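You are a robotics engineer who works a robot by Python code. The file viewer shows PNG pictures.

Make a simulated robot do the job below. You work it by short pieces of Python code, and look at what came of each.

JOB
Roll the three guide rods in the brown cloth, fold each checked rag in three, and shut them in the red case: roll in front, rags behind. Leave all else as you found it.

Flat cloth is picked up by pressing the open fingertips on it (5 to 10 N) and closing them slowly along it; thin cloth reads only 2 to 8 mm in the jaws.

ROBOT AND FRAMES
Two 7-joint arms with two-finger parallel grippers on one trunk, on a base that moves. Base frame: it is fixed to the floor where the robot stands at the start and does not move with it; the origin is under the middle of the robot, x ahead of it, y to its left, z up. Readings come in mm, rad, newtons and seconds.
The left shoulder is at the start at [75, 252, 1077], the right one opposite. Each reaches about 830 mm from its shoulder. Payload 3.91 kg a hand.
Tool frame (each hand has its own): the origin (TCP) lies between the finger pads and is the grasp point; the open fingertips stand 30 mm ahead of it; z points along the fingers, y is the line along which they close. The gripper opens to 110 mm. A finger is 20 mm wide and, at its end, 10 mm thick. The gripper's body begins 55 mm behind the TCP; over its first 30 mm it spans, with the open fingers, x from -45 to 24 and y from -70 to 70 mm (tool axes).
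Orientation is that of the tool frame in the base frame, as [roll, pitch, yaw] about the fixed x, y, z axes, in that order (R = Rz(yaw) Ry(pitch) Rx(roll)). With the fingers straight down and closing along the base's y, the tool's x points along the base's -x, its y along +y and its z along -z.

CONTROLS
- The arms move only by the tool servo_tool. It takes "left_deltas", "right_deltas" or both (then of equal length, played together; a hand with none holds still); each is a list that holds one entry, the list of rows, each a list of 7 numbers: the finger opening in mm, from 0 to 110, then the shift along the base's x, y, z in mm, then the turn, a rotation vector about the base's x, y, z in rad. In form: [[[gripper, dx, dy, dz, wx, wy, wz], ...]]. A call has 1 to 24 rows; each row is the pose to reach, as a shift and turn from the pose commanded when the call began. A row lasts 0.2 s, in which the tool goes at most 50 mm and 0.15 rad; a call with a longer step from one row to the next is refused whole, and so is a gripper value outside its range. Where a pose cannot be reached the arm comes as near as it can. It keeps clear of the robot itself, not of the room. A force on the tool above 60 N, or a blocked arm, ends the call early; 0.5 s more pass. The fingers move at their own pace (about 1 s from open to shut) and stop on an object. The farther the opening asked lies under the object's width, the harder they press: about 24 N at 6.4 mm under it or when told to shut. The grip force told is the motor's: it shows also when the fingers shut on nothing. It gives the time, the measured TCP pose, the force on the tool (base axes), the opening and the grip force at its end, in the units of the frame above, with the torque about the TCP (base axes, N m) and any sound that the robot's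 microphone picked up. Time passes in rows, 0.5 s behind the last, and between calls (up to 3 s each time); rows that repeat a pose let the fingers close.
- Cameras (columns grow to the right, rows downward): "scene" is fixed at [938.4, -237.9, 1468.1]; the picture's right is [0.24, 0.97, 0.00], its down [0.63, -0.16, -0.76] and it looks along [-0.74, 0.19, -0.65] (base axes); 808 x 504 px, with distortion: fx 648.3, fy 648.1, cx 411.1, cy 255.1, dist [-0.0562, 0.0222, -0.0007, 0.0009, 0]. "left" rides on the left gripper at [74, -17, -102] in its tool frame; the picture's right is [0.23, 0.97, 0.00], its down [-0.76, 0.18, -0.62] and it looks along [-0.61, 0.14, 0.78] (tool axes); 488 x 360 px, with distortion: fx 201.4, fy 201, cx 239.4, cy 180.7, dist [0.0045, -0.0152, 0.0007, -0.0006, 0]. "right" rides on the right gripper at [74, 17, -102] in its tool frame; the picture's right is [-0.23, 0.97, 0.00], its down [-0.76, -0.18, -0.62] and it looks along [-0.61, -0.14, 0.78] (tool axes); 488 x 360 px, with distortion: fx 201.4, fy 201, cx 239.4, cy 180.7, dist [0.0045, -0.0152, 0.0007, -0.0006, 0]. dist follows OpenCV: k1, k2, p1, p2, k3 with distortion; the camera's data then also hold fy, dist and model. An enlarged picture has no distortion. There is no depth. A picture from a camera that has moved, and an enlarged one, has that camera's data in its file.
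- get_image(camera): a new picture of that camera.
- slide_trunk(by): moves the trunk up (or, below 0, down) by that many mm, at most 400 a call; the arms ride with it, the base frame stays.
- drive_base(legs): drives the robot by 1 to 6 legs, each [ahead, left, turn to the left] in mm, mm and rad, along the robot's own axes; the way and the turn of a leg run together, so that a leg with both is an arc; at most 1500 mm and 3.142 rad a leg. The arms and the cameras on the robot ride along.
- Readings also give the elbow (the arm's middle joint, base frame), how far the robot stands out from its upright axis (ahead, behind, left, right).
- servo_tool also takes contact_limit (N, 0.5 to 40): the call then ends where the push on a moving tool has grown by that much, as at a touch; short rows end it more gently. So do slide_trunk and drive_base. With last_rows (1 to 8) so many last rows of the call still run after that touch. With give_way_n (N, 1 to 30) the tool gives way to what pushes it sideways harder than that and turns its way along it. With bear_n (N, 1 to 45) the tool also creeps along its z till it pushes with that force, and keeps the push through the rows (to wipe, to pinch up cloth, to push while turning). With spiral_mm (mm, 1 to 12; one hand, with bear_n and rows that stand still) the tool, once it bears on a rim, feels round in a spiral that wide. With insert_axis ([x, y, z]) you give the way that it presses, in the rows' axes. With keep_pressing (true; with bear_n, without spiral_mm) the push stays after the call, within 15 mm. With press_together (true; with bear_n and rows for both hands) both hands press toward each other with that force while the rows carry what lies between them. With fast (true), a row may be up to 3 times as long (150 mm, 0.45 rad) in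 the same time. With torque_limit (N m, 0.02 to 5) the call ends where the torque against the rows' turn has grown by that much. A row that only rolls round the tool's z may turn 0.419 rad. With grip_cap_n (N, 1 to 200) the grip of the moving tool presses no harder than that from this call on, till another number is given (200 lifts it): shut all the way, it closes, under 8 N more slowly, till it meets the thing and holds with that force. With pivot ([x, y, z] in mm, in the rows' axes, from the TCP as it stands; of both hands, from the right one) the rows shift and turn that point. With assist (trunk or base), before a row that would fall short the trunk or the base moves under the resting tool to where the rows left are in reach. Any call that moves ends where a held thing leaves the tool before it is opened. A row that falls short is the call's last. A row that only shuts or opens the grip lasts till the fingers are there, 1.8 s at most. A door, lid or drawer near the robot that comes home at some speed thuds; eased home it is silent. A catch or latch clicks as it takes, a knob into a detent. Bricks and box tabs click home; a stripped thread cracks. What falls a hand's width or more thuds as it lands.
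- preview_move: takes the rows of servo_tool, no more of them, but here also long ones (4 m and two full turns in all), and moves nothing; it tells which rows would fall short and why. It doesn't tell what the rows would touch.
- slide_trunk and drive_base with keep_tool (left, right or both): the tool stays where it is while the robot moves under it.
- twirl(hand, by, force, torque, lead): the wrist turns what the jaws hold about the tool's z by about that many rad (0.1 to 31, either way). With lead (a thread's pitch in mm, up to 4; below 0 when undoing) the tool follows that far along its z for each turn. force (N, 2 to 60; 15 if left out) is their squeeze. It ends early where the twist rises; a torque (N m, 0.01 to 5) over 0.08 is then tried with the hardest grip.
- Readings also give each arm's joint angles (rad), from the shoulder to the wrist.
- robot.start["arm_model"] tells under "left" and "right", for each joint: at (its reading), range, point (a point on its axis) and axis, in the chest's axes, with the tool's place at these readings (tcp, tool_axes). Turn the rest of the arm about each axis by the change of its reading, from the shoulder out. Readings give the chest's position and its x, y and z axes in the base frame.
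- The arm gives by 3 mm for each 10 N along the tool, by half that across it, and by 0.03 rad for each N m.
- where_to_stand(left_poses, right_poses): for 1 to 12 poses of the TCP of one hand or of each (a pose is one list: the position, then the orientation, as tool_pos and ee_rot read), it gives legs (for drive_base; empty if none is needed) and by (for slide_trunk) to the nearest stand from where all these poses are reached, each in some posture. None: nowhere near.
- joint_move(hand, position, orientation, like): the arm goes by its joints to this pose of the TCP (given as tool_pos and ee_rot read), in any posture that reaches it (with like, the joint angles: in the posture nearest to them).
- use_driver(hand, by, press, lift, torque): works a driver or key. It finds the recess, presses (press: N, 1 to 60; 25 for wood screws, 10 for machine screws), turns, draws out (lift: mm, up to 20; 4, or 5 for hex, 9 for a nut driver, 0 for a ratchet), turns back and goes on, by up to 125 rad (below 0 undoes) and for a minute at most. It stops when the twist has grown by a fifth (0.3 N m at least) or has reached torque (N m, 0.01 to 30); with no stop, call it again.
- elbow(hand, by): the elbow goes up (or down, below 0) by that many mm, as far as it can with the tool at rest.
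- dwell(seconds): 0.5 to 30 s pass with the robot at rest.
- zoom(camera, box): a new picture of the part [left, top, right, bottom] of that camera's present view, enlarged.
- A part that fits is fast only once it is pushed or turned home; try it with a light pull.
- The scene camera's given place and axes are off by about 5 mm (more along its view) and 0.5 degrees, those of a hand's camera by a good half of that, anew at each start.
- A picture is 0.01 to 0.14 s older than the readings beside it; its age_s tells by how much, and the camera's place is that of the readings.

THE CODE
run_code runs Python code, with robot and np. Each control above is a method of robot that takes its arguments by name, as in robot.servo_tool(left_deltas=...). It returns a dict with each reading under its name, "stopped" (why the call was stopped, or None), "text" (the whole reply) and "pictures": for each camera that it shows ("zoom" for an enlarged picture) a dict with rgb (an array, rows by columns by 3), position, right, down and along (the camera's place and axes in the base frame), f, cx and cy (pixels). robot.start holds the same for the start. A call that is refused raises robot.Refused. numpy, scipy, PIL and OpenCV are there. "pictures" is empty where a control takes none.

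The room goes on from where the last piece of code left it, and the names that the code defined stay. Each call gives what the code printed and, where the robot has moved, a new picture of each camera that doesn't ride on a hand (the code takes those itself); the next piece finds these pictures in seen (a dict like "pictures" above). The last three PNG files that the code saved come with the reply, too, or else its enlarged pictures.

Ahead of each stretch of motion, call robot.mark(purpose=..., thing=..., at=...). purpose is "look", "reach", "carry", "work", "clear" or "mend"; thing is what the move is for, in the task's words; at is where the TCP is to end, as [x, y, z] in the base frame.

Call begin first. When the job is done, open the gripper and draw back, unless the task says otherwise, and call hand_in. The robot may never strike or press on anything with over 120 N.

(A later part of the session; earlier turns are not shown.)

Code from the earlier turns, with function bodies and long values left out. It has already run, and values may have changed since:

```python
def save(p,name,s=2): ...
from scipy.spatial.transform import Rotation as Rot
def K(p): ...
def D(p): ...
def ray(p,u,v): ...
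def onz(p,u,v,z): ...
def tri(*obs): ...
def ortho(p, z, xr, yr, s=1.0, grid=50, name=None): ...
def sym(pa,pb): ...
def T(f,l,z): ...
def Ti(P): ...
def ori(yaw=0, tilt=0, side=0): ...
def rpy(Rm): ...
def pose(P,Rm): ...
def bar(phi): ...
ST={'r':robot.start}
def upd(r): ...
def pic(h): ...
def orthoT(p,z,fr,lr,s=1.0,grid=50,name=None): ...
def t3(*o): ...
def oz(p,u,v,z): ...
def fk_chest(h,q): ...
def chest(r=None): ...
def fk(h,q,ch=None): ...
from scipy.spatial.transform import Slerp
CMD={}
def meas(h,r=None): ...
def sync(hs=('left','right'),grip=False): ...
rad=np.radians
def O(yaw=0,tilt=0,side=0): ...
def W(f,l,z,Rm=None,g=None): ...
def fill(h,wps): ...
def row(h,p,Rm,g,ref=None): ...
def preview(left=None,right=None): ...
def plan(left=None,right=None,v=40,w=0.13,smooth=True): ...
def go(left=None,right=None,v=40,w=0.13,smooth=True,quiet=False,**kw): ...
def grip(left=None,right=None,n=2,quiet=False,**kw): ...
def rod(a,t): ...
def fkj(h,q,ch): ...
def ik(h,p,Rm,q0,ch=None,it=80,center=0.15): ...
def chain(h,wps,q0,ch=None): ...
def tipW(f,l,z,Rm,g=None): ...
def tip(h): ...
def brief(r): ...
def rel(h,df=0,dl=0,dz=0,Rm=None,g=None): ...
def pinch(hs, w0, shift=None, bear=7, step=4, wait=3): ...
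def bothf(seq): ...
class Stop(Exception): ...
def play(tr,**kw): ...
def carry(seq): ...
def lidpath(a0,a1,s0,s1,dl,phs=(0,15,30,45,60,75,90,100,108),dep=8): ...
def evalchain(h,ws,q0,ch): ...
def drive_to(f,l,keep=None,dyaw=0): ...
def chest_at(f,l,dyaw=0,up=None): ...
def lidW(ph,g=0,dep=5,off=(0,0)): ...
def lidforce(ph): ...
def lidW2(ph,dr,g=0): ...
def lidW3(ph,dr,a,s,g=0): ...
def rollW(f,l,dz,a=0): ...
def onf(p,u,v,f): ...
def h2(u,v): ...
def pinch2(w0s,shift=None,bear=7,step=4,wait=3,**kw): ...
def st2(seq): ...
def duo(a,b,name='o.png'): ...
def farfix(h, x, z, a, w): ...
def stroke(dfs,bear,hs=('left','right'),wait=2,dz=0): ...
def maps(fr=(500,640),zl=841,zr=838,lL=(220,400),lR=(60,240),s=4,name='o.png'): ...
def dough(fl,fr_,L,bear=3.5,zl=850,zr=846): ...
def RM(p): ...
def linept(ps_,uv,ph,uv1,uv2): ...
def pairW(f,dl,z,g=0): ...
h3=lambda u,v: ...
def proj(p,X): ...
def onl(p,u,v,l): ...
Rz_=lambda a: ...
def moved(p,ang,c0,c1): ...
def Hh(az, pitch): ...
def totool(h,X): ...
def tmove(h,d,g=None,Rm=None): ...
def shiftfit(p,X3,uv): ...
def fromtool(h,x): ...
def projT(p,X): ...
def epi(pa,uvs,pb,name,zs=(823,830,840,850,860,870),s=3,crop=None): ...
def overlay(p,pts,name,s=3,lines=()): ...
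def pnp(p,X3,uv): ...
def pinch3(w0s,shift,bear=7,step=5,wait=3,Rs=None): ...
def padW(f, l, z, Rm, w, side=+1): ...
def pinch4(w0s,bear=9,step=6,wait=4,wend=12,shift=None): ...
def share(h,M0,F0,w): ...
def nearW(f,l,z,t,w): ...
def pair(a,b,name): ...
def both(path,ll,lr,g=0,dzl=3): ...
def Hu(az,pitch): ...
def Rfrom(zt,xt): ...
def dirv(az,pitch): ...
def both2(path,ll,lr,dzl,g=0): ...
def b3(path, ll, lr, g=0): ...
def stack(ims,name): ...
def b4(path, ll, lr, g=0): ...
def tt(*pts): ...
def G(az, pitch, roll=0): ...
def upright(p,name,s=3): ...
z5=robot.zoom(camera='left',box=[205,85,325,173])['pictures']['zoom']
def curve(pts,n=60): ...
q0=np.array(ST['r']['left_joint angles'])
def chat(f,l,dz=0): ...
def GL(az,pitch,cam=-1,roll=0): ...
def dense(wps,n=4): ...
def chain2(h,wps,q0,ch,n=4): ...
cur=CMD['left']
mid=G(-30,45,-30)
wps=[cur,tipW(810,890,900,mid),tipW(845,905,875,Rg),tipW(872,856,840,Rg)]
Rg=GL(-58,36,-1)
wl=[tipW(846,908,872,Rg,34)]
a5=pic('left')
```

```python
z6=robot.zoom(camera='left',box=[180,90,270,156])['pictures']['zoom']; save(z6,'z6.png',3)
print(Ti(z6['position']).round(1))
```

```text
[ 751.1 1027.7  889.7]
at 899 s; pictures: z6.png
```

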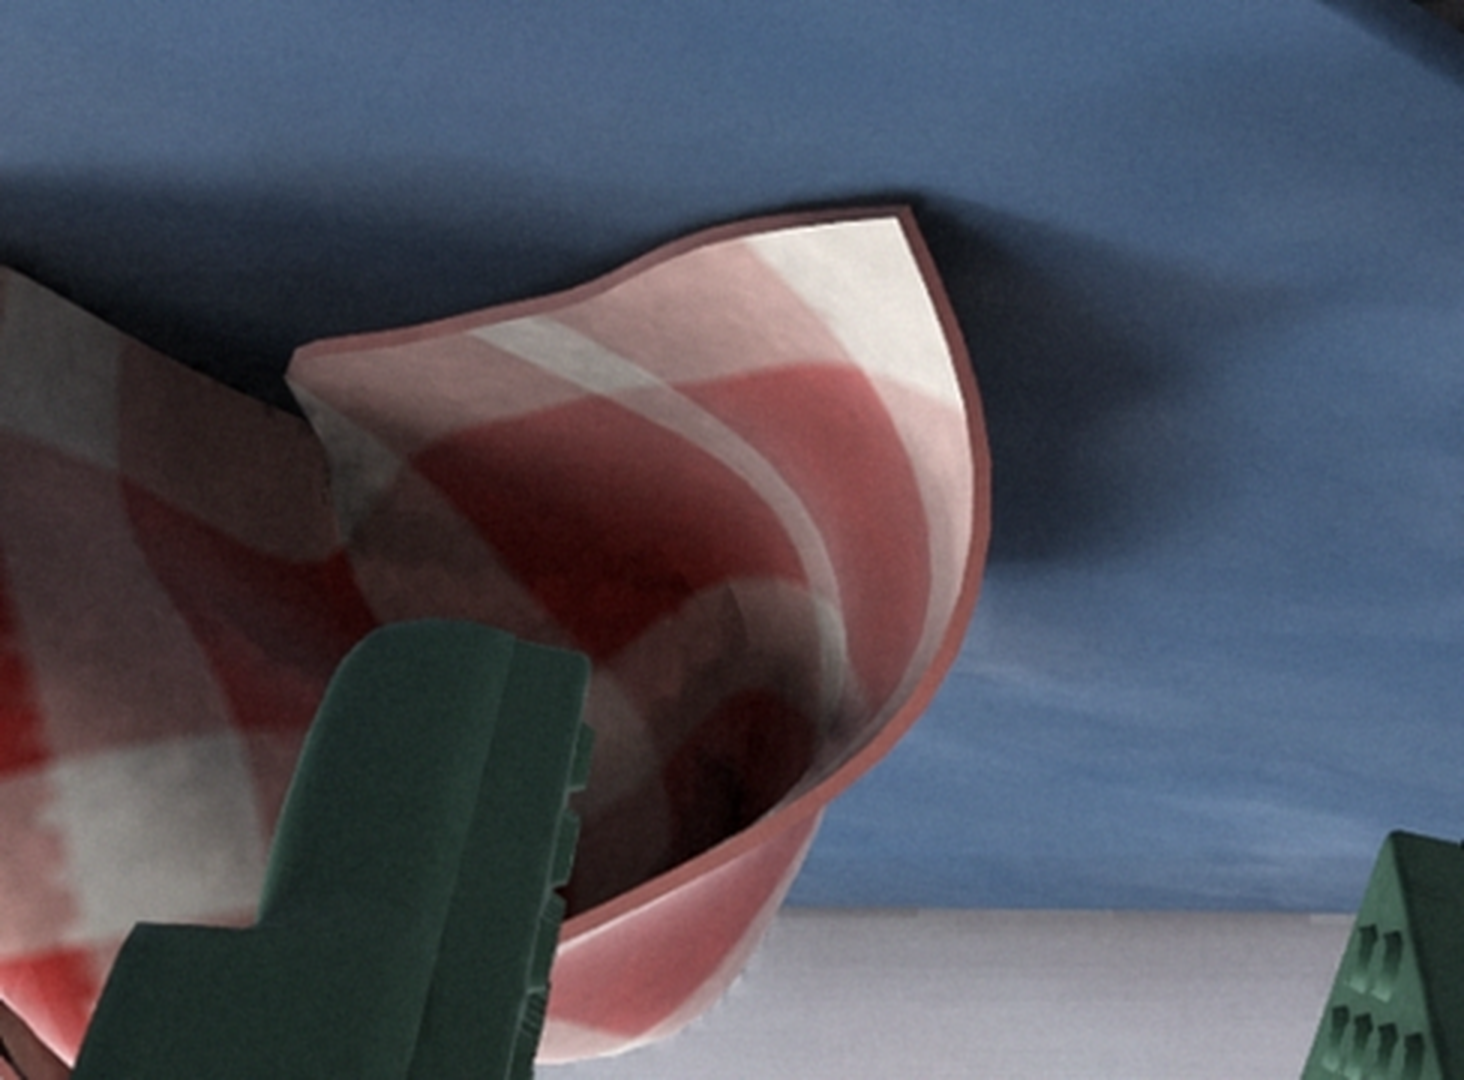

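```python
Q={}
for nm,(a_,b_) in dict(corner=((466,186),(897,218)),b1=((592,186),(965,412)),c0=((477,326),(745,240)),isq=((582,307),(862,367)),sqA=((537,556),(540,317)),sqC=((612,532),(668,386)),sqD=((627,617),(592,394)),inner=((811,514),(843,620))).items():
    Q[nm]=tt((z5,*a_,3),(z6,*b_,3)); print(nm,Q[nm])
cz=curve([(900,215),(945,320),(975,420),(982,500),(970,600),(930,685),(860,760),(780,820),(680,875),(570,930)],200)
E=[]
for uv in [(530,182),(592,183),(650,190),(700,207),(750,238),(790,275),(825,335),(850,400),(880,490),(905,580)]:
    res=[(t3((z5,uv[0]/3,uv[1]/3),(z6,c[0]/3,c[1]/3))) for c in cz]
    k=int(np.argmin([e[1][0] for e in res])); print(uv,res[k],cz[k].round())
```

```text
corner (array([856. , 881.5, 830.7]), [1.3, 1.3])
b1 (array([864.9, 878.9, 838.1]), [1.4, 1.4])
c0 (array([854.7, 868.9, 830.5]), [1.2, 1.2])
isq (array([865.5, 867.3, 834. ]), [1.4, 1.4])
sqA (array([856.3, 845.3, 831.5]), [1.5, 1.5])
sqC (array([867.4, 843.6, 831.9]), [1.5, 1.5])
sqD (array([867.9, 833.9, 831.5]), [1.7, 1.7])
inner (array([888.5, 838.2, 841.1]), [1.7, 1.7])
(530, 182) (array([861. , 880.9, 835.7]), [0.1, 0.1]) [958. 363.]
(592, 183) (array([864.5, 880. , 840.3]), [0.0, 0.0]) [979. 469.]
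(650, 190) (array([866.3, 878.9, 845.5]), [0.0, 0.0]) [973. 571.]
(700, 207) (array([866. , 877.5, 851.3]), [0.0, 0.0]) [936. 671.]
(750, 238) (array([864.1, 875.2, 857.4]), [0.6, 0.6]) [860. 760.]
(790, 275) (array([863.9, 871.7, 860.5]), [1.4, 1.4]) [804. 802.]
(825, 335) (array([869.7, 864.3, 859. ]), [1.7, 1.7]) [808. 799.]
(850, 400) (array([874.9, 856.4, 857.6]), [1.5, 1.5]) [804. 802.]
(880, 490) (array([882.5, 844.7, 855.3]), [1.0, 1.0]) [800. 805.]
(905, 580) (array([888.9, 832.8, 853.9]), [0.2, 0.2]) [782. 819.]
at 899 s; pictures: none, as the robot has not moved
```

```python
q0=np.array(ST['r']['left_joint angles']); cur=CMD['left']
for az,pi,dz in [(-68,15,-180),(-66,18,-150),(-72,15,-220)]:
    Rg=GL(az,pi,-1); print(az,pi,dz)
    c=chest(); ch=(c[0]+np.array([0,0,dz]),c[1])
    chain2('left',[cur,tipW(860,892,858,Rg),tipW(874,853,845,Rg)],q0,ch)
    p=tipW(874,853,845,Rg)[0]
    print('   cam',Ti(p+Rg@np.array([74,-17,-102])).round(),'body',[Ti(p+Rg@np.array([24,y,-55])).round().tolist() for y in (-70,70)])
print('table end',oz(a5,700/3,215/3,826.5),oz(a5,1060/3,437/3,826.5),oz(a5,345/3,2/3,826.5))
```

```text
-68 15 -180
   [860. 892. 858.] [ 1.25  0.8  -1.08  0.78 -0.55  1.24  1.5 ] err 0 margin 0.75 [ 481. 1038.  969.]
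   [874. 853. 845.] [ 1.25  0.74 -1.13  0.79 -0.53  1.16  1.5 ] err 0 margin 0.75 [ 493. 1021.  963.]
   cam [803. 983. 808.] body [[776.0, 909.0, 844.0], [906.0, 961.0, 844.0]]
-66 18 -150
   [860. 892. 858.] [ 1.21  0.8  -1.08  0.8  -0.59  1.17  1.5 ] err 0 margin 0.77 [ 476. 1038.  990.]
   [874. 853. 845.] [ 1.22  0.74 -1.13  0.8  -0.57  1.1   1.5 ] err 0 margin 0.77 [ 490. 1021.  984.]
   cam [798. 982. 815.] body [[774.0, 905.0, 848.0], [902.0, 962.0, 848.0]]
-72 15 -220
   [860. 892. 858.] [ 1.35  0.79 -1.13  0.72 -0.54  1.35  1.54] err 0 margin 0.66 [ 494. 1033.  951.]
   [874. 853. 845.] [ 1.35  0.73 -1.17  0.74 -0.53  1.27  1.53] err 0 margin 0.70 [ 505. 1018.  945.]
   cam [813. 987. 808.] body [[780.0, 915.0, 844.0], [913.0, 959.0, 844.0]]
table end [823.4 917.6 826.5] [1030.1  914.7  826.5] [757.1 918.6 826.5]
at 899 s; pictures: none, as the robot has not moved
```

```python
robot.mark(purpose='reach',thing='red checked rag',at=list(map(float,T(864,880,853))))
r=upd(robot.slide_trunk(by=-160,keep_tool='both')); sync(); print(r['stopped']); brief(r)
Rg=GL(-67,17,-1)
wl=[tipW(860,893,856,Rg,34)]
preview(left=wl)
r=go(left=wl,v=15,w=0.1)
a6=pic('left'); save(a6,'p.png',2)
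z7=robot.zoom(camera='left',box=[185,80,305,168])['pictures']['zoom']; save(z7,'z7.png',3)
```

```text
None
t=901.6 left: T[833.7 930.8 889.6] tip[846.7 910.2 872.1] w=34.6 g=0.0 F=[-1.2  0.5  2.3] q=[1.41, 1.16, -0.87, 1.52, -1.09, 0.96, 2.16] el=[ 447. 1113.  999.]
   right: T[ 607.8  274.  1084.7] tip[ 612.1  292.3 1061.4] w=30.0 g=0.1 F=[-0.1 -0.1 -0.2] q=[1.83, 1.48, -0.74, 2.21, 2.23, -1.42, -0.68] el=[ 369.  -16. 1090.]
every row is in reach
t=903.5 left: T[848.9 917.9 864.8] tip[860.1 891.5 855.9] w=34.6 g=0.1 F=[-1.2  0.7  2.5] q=[1.27, 0.97, -0.71, 1.23, -0.76, 1.1, 1.67] el=[ 470. 1080.  947.]
   right: T[ 607.7  274.  1084. ] tip[ 612.   292.4 1060.7] w=30.0 g=0.0 F=[0.2 0.1 0.1] q=[1.83, 1.48, -0.74, 2.21, 2.23, -1.42, -0.68] el=[ 368.  -16. 1090.]
at 904 s; pictures: scene, p.png, z7.png
```

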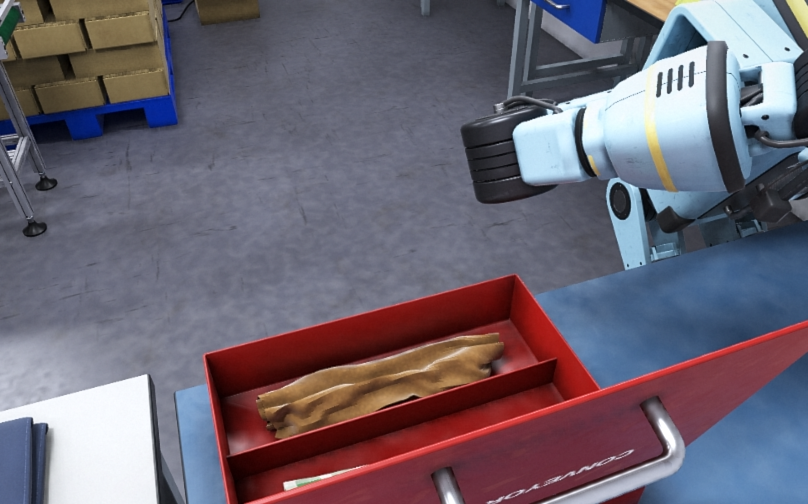

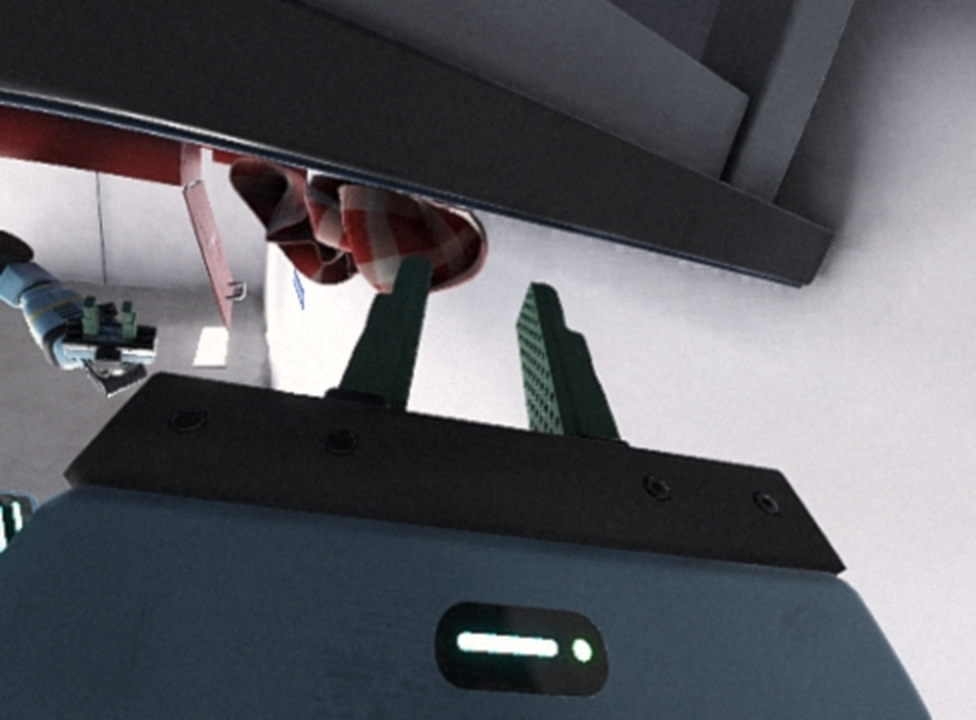

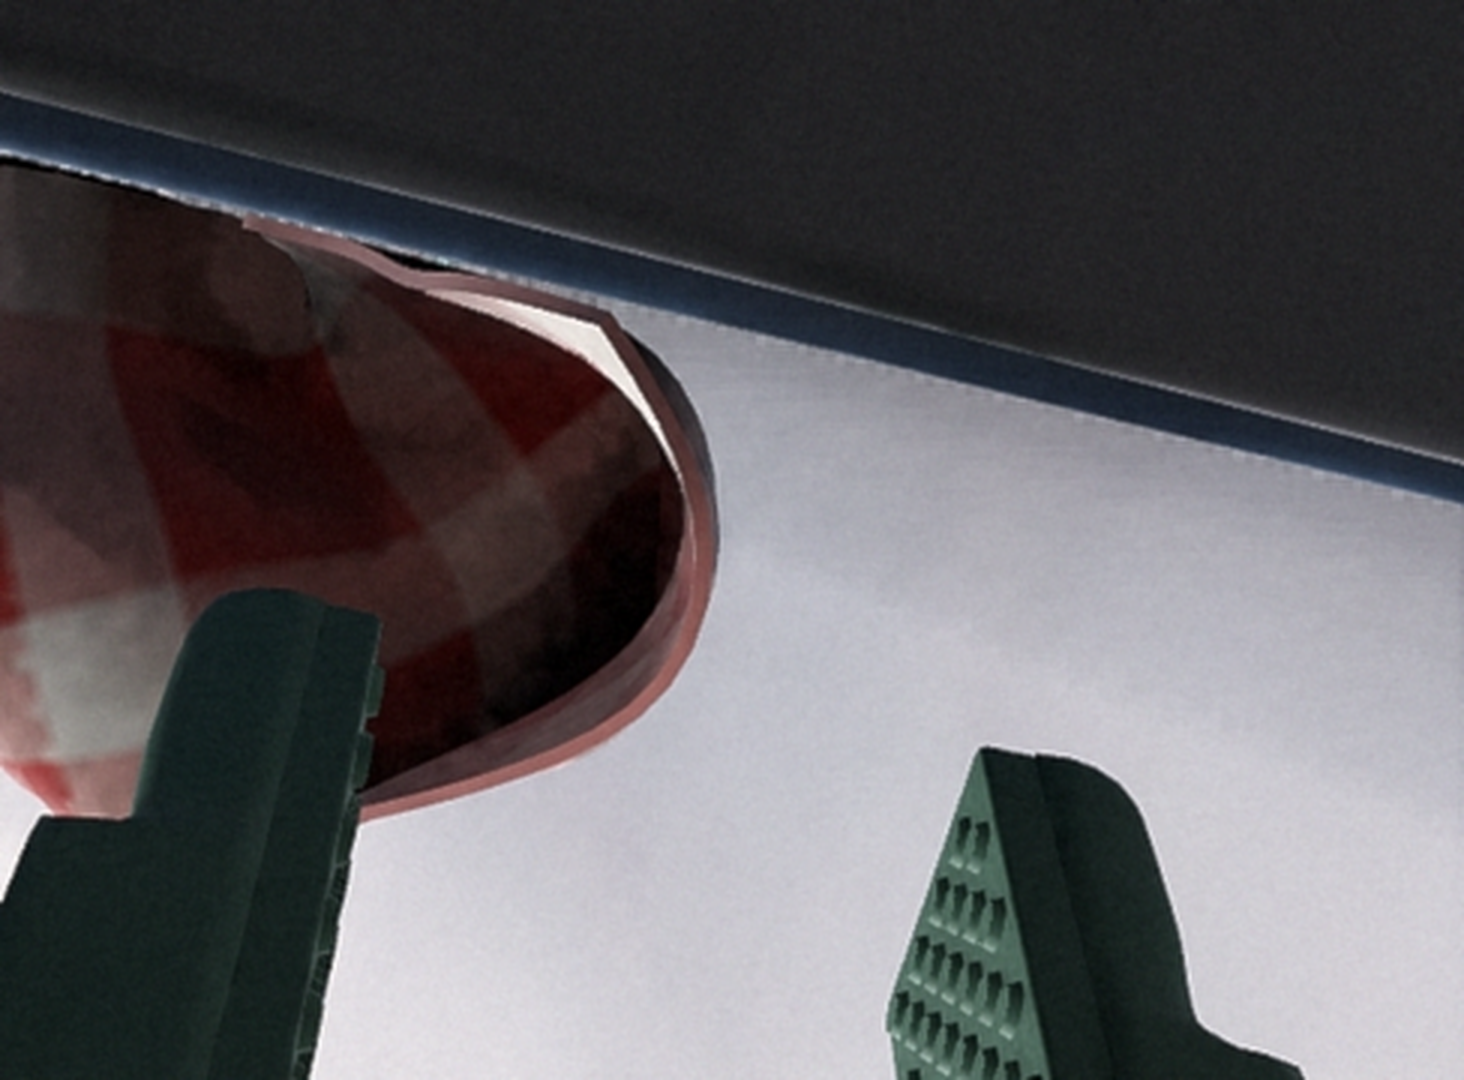

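```python
print(Ti(z7['position']).round(1))
print('corner',tt((z6,905,212,3),(z7,607,320,3)),onl(z7,607/3,320/3,881))
for uv,l in [((680,440),879),((716,540),877),((690,660),874),((600,745),868),((480,790),855),((365,815),845)]:
    print(uv,onl(z7,uv[0]/3,uv[1]/3,l))
p,Rm=meas('left')
for y in (-17.3,17.3):
    for x in (10,-10):
        X=Ti(p+Rm@np.array([x,y,30])); print(x,y,X.round(1),(np.array(projT(z7,X))*3).round())
```

```text
[ 786.2 1022.   825.2]
corner (array([857.4, 877.5, 827.7]), [0.6, 0.6]) [855.  881.  827.3]
(680, 440) [862.6 879.  833.3]
(716, 540) [867.9 877.  839.1]
(690, 660) [869.6 874.  847.5]
(600, 745) [867.3 868.  855.2]
(480, 790) [865.  855.  862.2]
(365, 815) [860.4 845.  867.5]
10 -17.3 [843.1 887.5 846.4] [405. 633.]
-10 -17.3 [845.3 882.  865.5] [353. 921.]
10 17.3 [874.9 901.  846.4] [974. 754.]
-10 17.3 [877.2 895.6 865.5] [ 880. 1025.]
at 904 s; pictures: none, as the robot has not moved
```

```python
wl=[tipW(864.5,884,847.5,Rg,34),tipW(877,854,839,Rg,34)]
r=go(left=wl,v=7,contact_limit=5)
a7=pic('left'); z8=robot.zoom(camera='left',box=[185,90,305,178])['pictures']['zoom']; save(z8,'z8.png',2)
```

```text
t=905.7 left: T[865.4 879.2 847.4] tip[876.7 852.8 838.6] w=34.3 g=0.2 F=[-1.3  0.7  3.6] q=[1.3, 0.89, -0.75, 1.21, -0.81, 1.04, 1.68] el=[ 488. 1061.  934.]
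   right: T[ 607.7  274.  1083.9] tip[ 612.   292.4 1060.6] w=30.0 g=0.0 F=[ 0.1 -0.  -0.1] q=[1.83, 1.48, -0.74, 2.21, 2.23, -1.42, -0.68] el=[ 368.  -16. 1090.]
at 906 s; pictures: scene, z8.png
```

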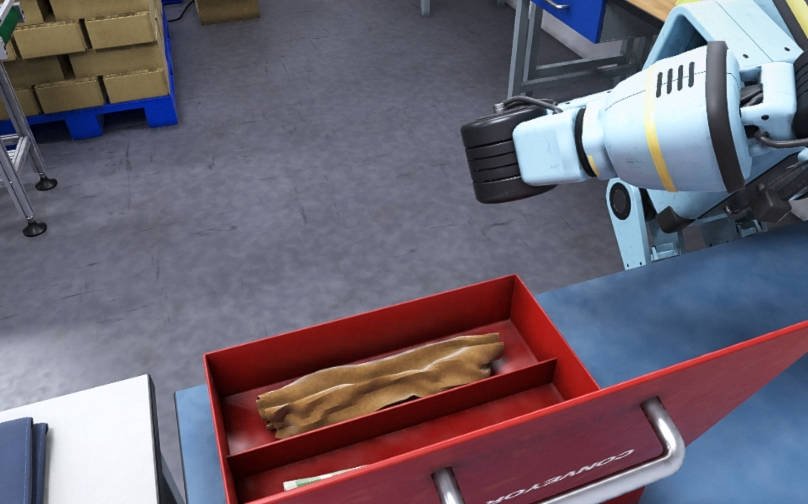

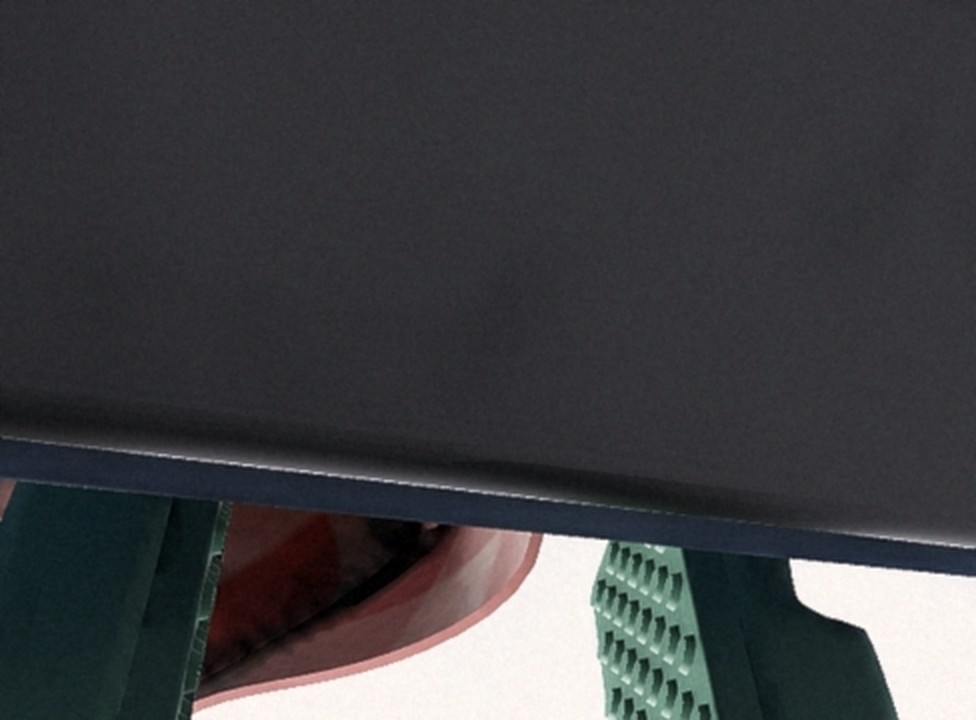

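```python
W0=tipW(877,854,841,Rg,0)
r=play({'left':[W0]*6}); brief(r)
```

```text
t=907.1 left: T[865.1 879.5 849.3] tip[876.4 853.1 840.5] w=1.9 g=23.7 F=[-1.   0.6  2.4] q=[1.3, 0.89, -0.75, 1.22, -0.81, 1.04, 1.69] el=[ 487. 1062.  934.]
   right: T[ 607.8  274.  1083.9] tip[ 612.1  292.3 1060.6] w=30.0 g=0.1 F=[ 0.1  0.1 -0.1] q=[1.83, 1.48, -0.74, 2.21, 2.23, -1.42, -0.68] el=[ 368.  -16. 1090.]
at 907 s; pictures: scene
```

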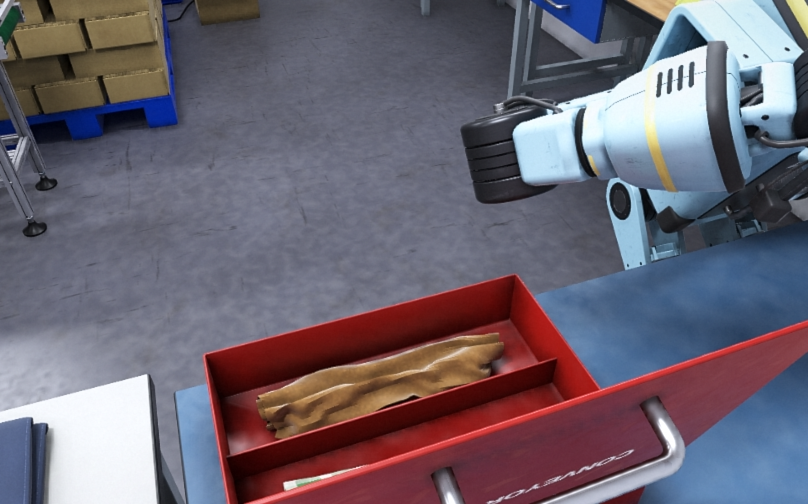

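```python
robot.mark(purpose='carry',thing='red checked rag',at=list(map(float,T(705,524,1355))))
wl=[tipW(874,853,915,GL(-66,22,-1),0),tipW(835,810,1030,GL(-58,50,-1),0)]
preview(left=wl)
r=go(left=wl,v=[18,30])
a=pic('left'); b=pic('right'); pair(a,b,'p.png')
```

```text
every row is in reach
t=909.4 left: T[ 824.4  825.4 1052.4] tip[ 834.8  809.2 1029.3] w=1.9 g=23.9 F=[-1.   0.4  1.7] q=[1.97, 0.98, -1.03, 1.68, -1.39, 1.34, 2.83] el=[ 523. 1079. 1070.]
   right: T[ 607.7  273.9 1083.8] tip[ 612.   292.3 1060.5] w=30.0 g=0.0 F=[-0.3  0.2  0.1] q=[1.83, 1.48, -0.74, 2.21, 2.23, -1.42, -0.68] el=[ 368.  -16. 1090.]
at 910 s; pictures: scene, p.png
```

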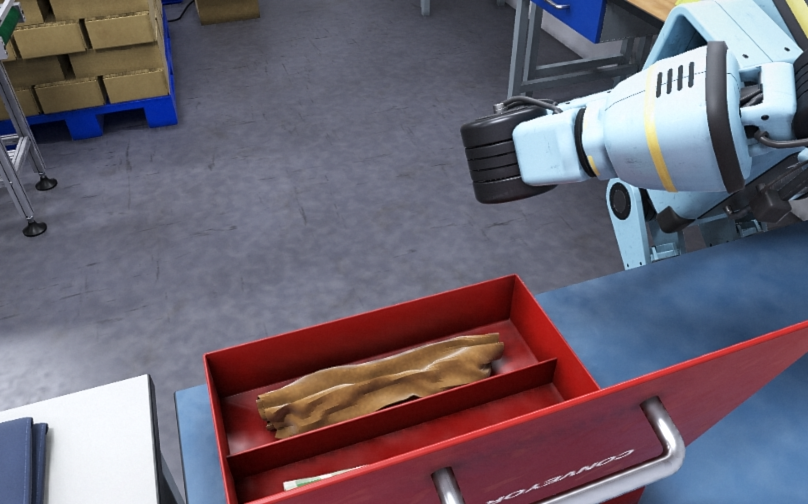

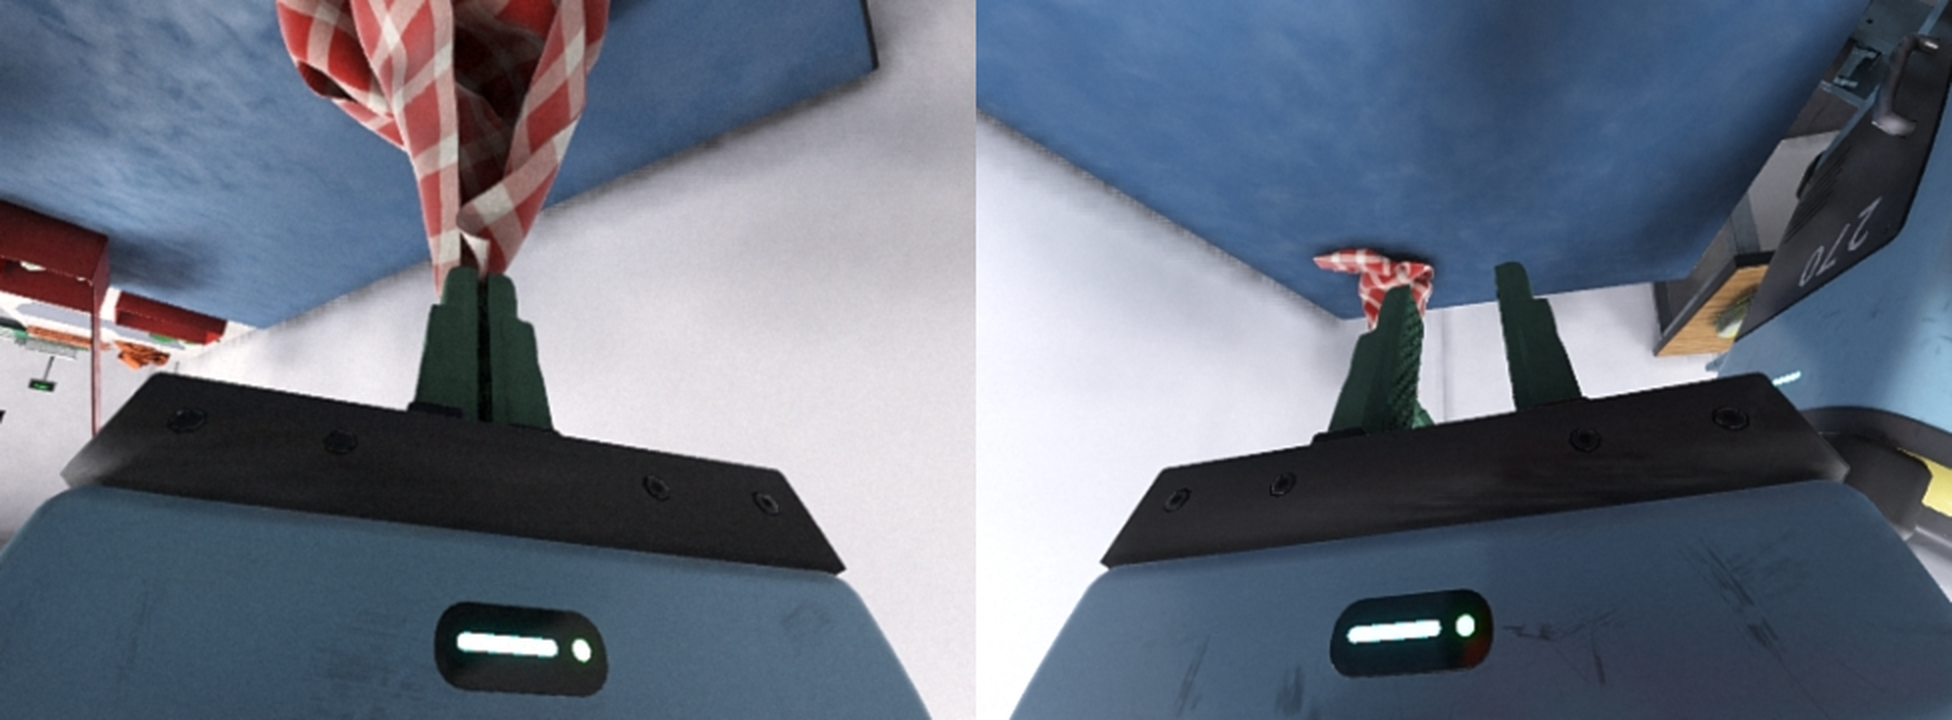

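```python
r=upd(robot.slide_trunk(by=160,keep_tool='right')); sync(); print(r['stopped']); brief(r)
CMD['left']=(CMD['left'][0],CMD['left'][1],0)
rb=Ti([*r['robot x, y, heading'][:2],0]); print(rb,[s for s in r['text'].split('\n') if s.startswith('trunk')])
f0,l0=rb[:2]
wl=[tipW(f0+530,l0+130,1280,O(212,18,-12),0),tipW(f0+460,l0-43,1325,O(205,8,-8),0)]
wr=[tipW(f0+378,l0-262,1062,O(90,4,58),34),tipW(f0+390,l0-247,1065,Hu(88,12),34)]
preview(left=wl,right=wr)
```

```text
None
t=913.3 left: T[ 824.9  824.8 1210.4] tip[ 835.   808.3 1187.5] w=1.9 g=24.1 F=[-1.1  0.5  1.9] q=[1.57, 0.8, -0.98, 1.39, -1.46, 1.39, 2.68] el=[ 501. 1039. 1230.]
   right: T[ 607.9  274.7 1082.7] tip[ 612.1  293.  1059.3] w=30.0 g=0.0 F=[ 0.1 -0.1 -0.2] q=[1.33, 1.43, -1.21, 2.12, 1.96, -1.05, -0.96] el=[ 323.  -12. 1233.]
[244.99776596 567.01489811   0.        ] ['trunk travel left (down, up): [-506.0, 8.0]']
every row is in reach
at 914 s; pictures: scene
```

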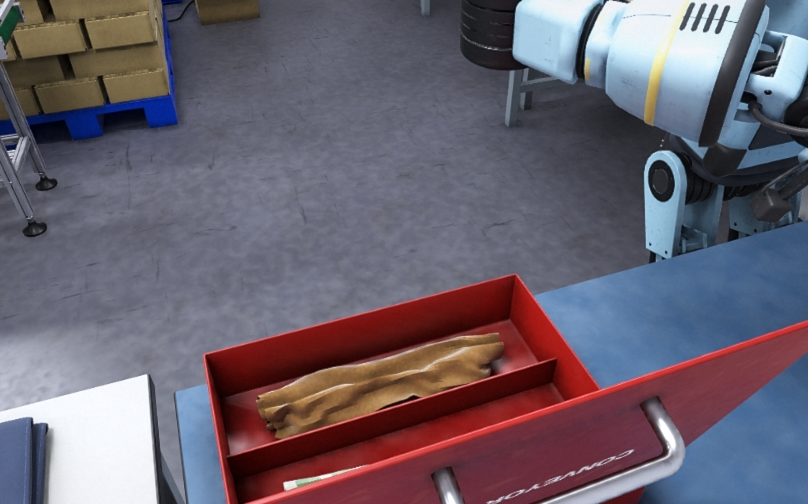

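```python
r=go(left=wl,right=wr,v=32)
a=pic('left'); b=pic('right'); pair(a,b,'p.png')
```

```text
t=921.1 left: T[ 699.4  526.8 1356.1] tip[ 703.8  522.8 1326.7] w=1.9 g=23.4 F=[-1.1  0.1  1.5] q=[2.18, 0.04, -1.32, 1.12, -1.34, 1.81, 1.63] el=[ 547.  802. 1408.]
   right: T[ 634.   288.8 1072.6] tip[ 635.1  318.2 1066.4] w=34.0 g=0.1 F=[-0.2  0.   0. ] q=[1.03, 1.3, -1.16, 1.76, 2.8, -1.05, -1.72] el=[3.460e+02 1.000e+00 1.188e+03]
at 921 s; pictures: scene, p.png
```

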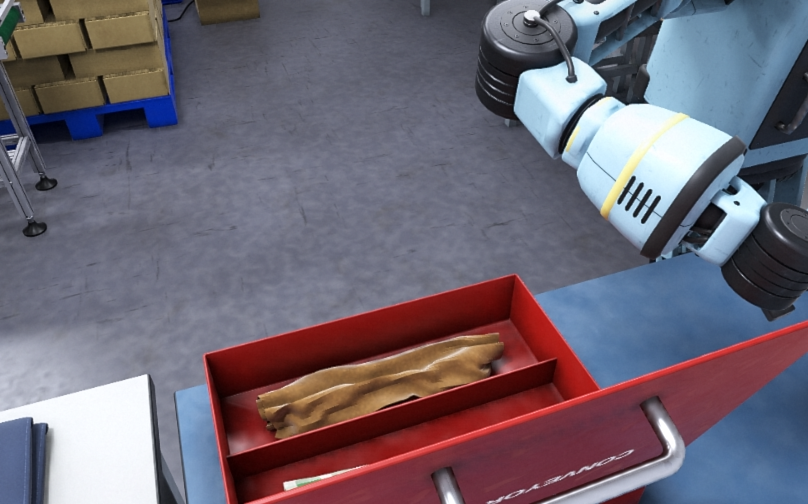

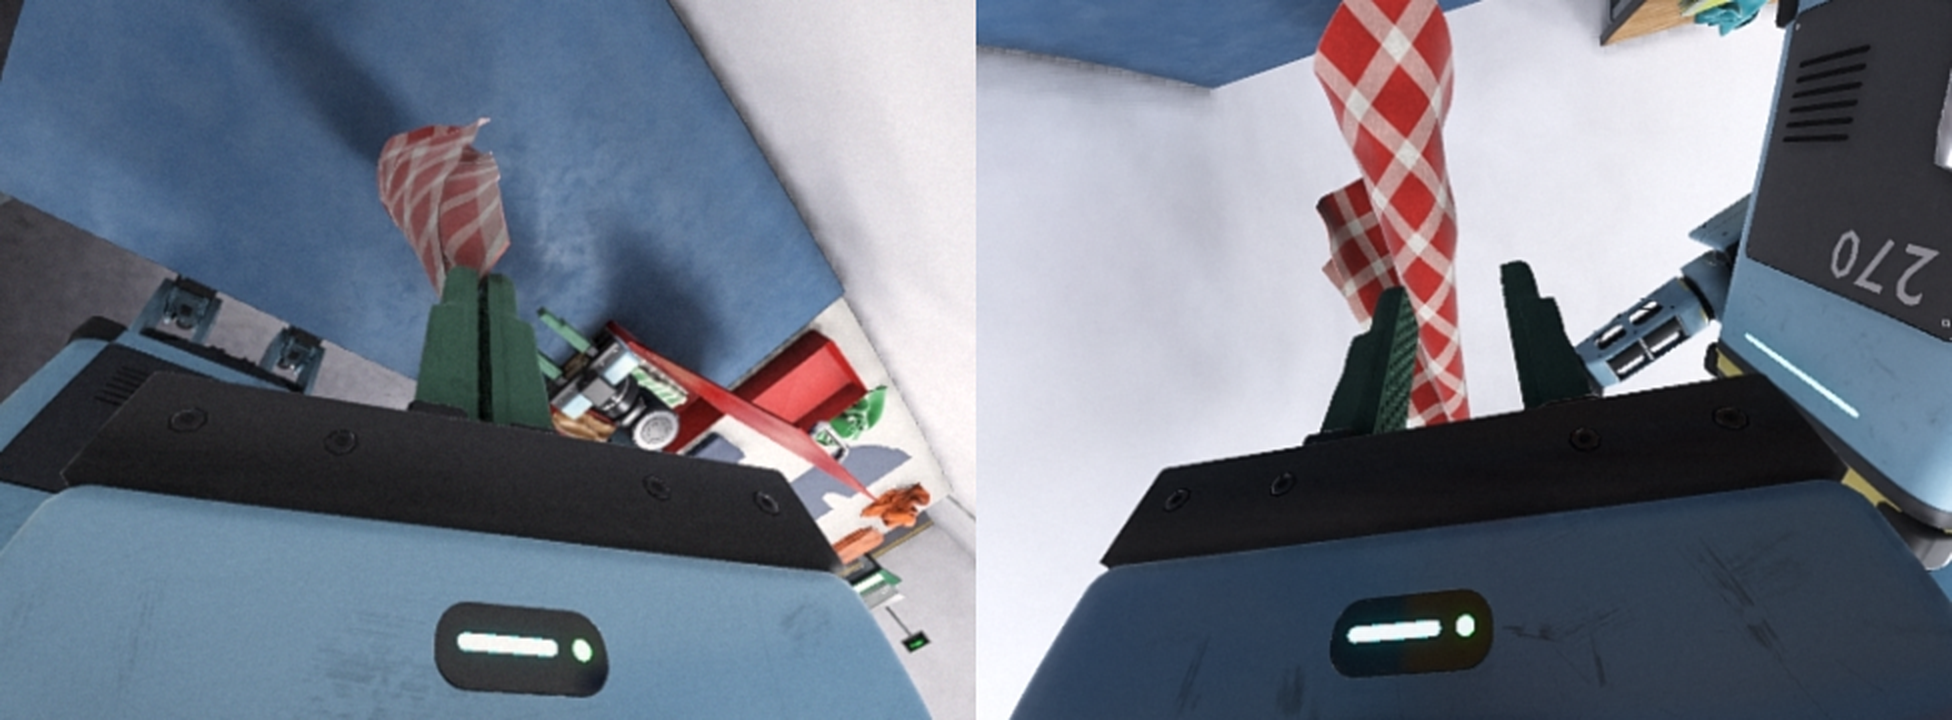

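```python
qL=np.array(ST['r']['left_joint angles']); qR=np.array([1.52,0.98,-1.4,1.67,1.23,-1.31,-0.87])
for l0_ in (38,0):
    print(l0_)
    wps=[tipW(565,l0_-43,1325,O(205,8,-8)),tipW(560,-56,1180,O(270,10,14)),tipW(640,-56,1020,O(270,18,14)),tipW(525,-56,925,O(270,-5,14)),tipW(590,-56,868,O(270,12,14)),tipW(630,-56,872,O(270,26,14))]
    chain2('left',wps,qL,chat(102,l0_,0))
print(Ti(np.array(b['position'])).round())
zb=robot.zoom(camera='right',box=[110,0,330,162])['pictures']['zoom']; save(zb,'zb.png',2)
za=robot.zoom(camera='left',box=[160,45,310,156])['pictures']['zoom']; save(za,'za.png',2)
```

```text
38
   [ 560.  -56. 1180.] [ 2.19 -0.26 -1.81  1.02 -1.25  1.69  2.76] err 0 margin 0.14 [ 391.  171. 1388.]
   [ 640.  -56. 1020.] [ 1.68 -0.3  -1.6   0.84 -1.98  1.61  2.67] err 0 margin 0.10 [ 417.  160. 1237.]
   [525. -56. 925.] [ 1.51 -0.28 -1.65  0.92 -1.72  1.69  2.8 ] err 0 margin 0.12 [ 412.  166. 1186.]
   [590. -56. 868.] [ 1.34 -0.32 -1.57  0.78 -2.22  1.54  2.71] err 0 margin 0.08 [ 392.  153. 1139.]
   [630. -56. 872.] [ 1.3  -0.29 -1.56  0.85 -2.48  1.45  2.76] err 0 margin 0.11 [ 391.  162. 1127.]
0
   [ 560.  -56. 1180.] [ 2.31 -0.17 -1.96  1.19 -1.1   1.56  2.75] err 0 margin 0.23 [ 384.  166. 1424.]
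   [ 640.  -56. 1020.] [ 1.69 -0.15 -1.62  1.04 -1.96  1.62  2.73] err 0 margin 0.25 [ 432.  168. 1241.]
   [525. -56. 925.] [ 1.62 -0.16 -1.81  1.11 -1.55  1.59  2.86] err 0 margin 0.14 [ 430.  168. 1212.]
   [590. -56. 868.] [ 1.31 -0.17 -1.51  1.   -2.28  1.6   2.74] err 0 margin 0.23 [ 403.  163. 1124.]
   [630. -56. 872.] [ 1.28 -0.15 -1.52  1.05 -2.52  1.51  2.77] err 0 margin 0.23 [ 401.  170. 1114.]
[ 613.  176. 1022.]
at 925 s; pictures: zb.png, za.png
```

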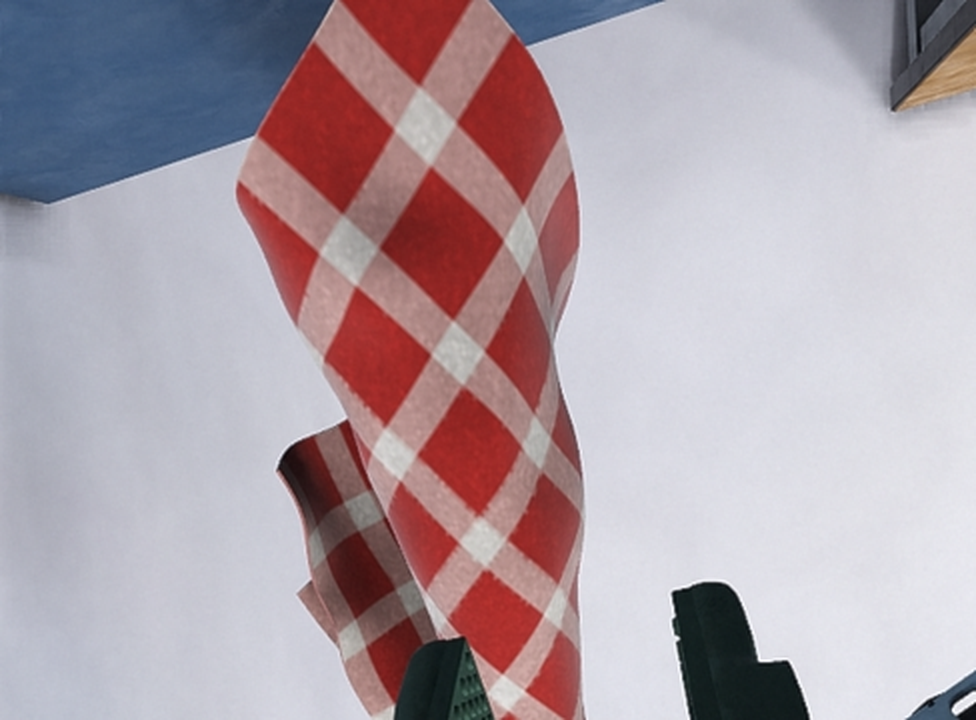

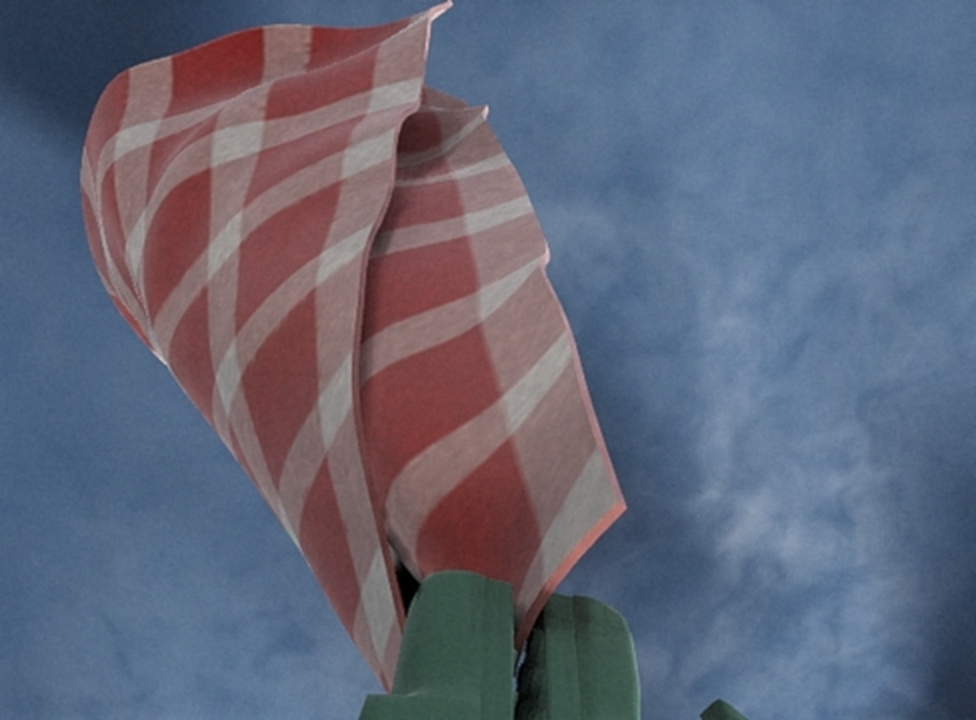

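```python
t_=tip('left')
wl=[tipW(f0+455,l0-43,1327,O(150,6,-8),0)]
preview(left=wl)
robot.mark(purpose='carry',thing='red checked rag',at=list(map(float,T(557,-28,1357))))
r=go(left=wl,v=30,w=0.13,quiet=True)
b=pic('right'); print('lowest seen',onl(b,210,0,tip('left')[1]))
r=drive_to(100,15); CMD['left']=(CMD['left'][0],CMD['left'][1],0)
a=pic('left'); b=pic('right'); pair(a,b,'p.png')
```

```text
every row is in reach
lowest seen [659.6 524.  915.1]
base [98. 11.] 0.109 stopped: None
t=935.6 left: T[ 555.2  -19.7 1358.2] tip[ 558.6  -24.  1328.7] w=1.9 g=23.8 F=[-0.8  0.5  2.1] q=[2.22, 0.05, -1.37, 1.1, -1.26, 1.8, 0.65] el=[ 400.  253. 1415.]
   right: T[ 494.6 -258.9 1072.7] tip[ 495.5 -229.6 1066.4] w=34.0 g=0.1 F=[-0.1 -0.2  0.2] q=[1.03, 1.3, -1.16, 1.77, 2.8, -1.05, -1.71] el=[ 208. -551. 1188.]
at 936 s; pictures: scene, p.png
```

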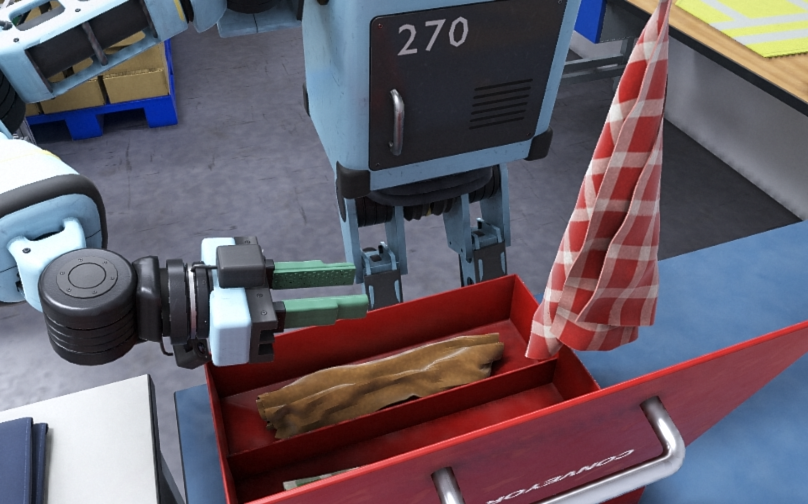

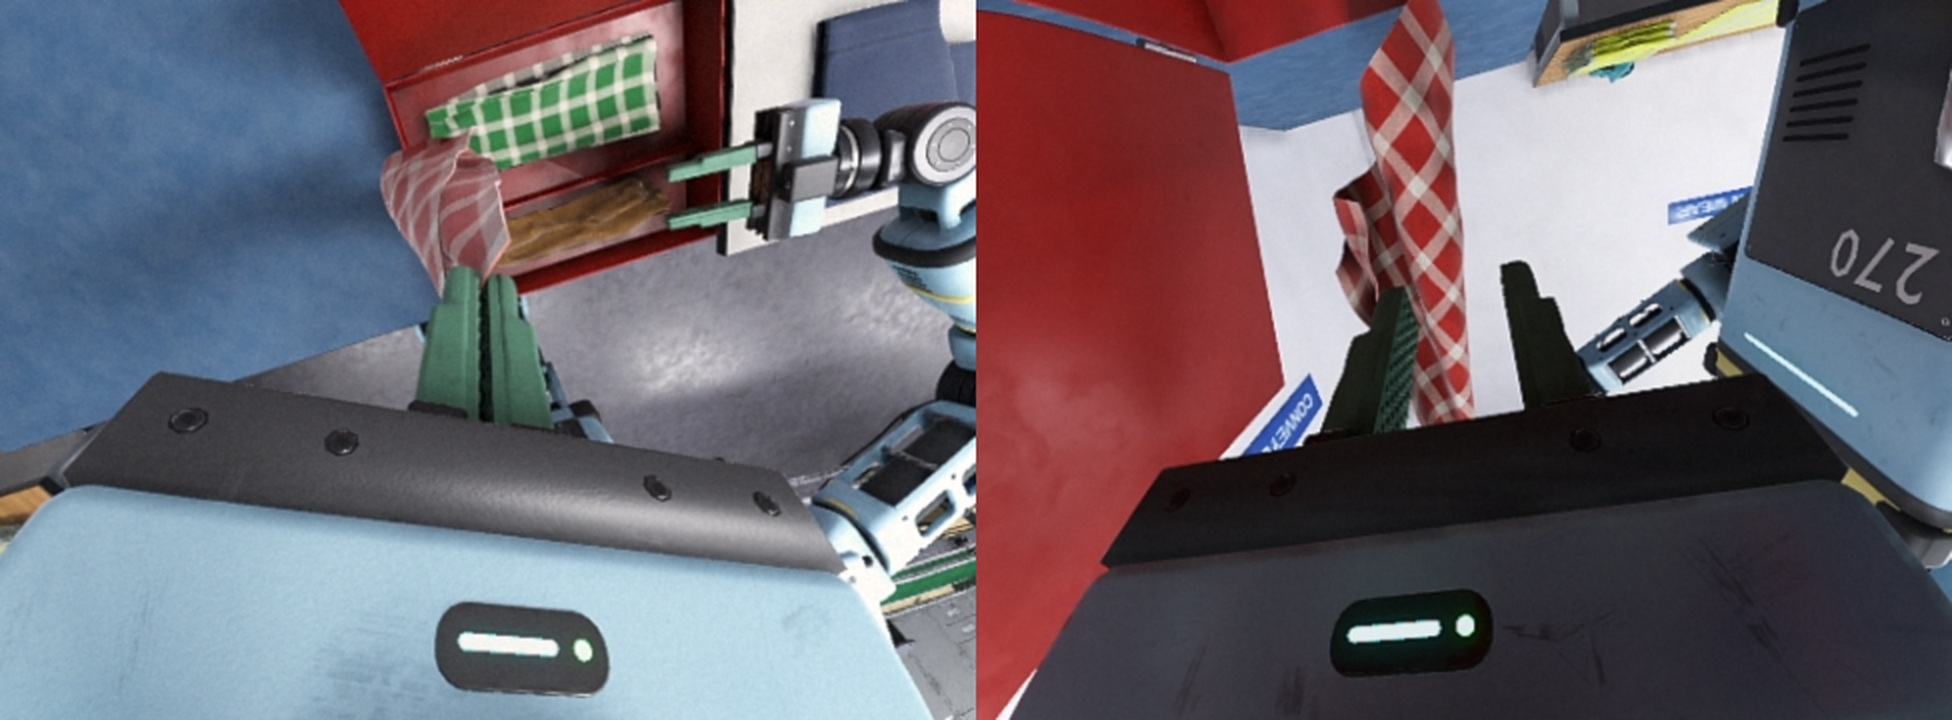

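```python
zs=robot.zoom(camera='scene',box=[480,190,760,365])['pictures']['zoom']; save(zs,'zs.png',2)
zb=robot.zoom(camera='right',box=[140,70,270,166])['pictures']['zoom']; save(zb,'zb.png',2)
za=robot.zoom(camera='left',box=[180,10,345,132])['pictures']['zoom']; save(za,'za.png',3)
```

```text
at 940 s; pictures: zs.png, zb.png, za.png
```

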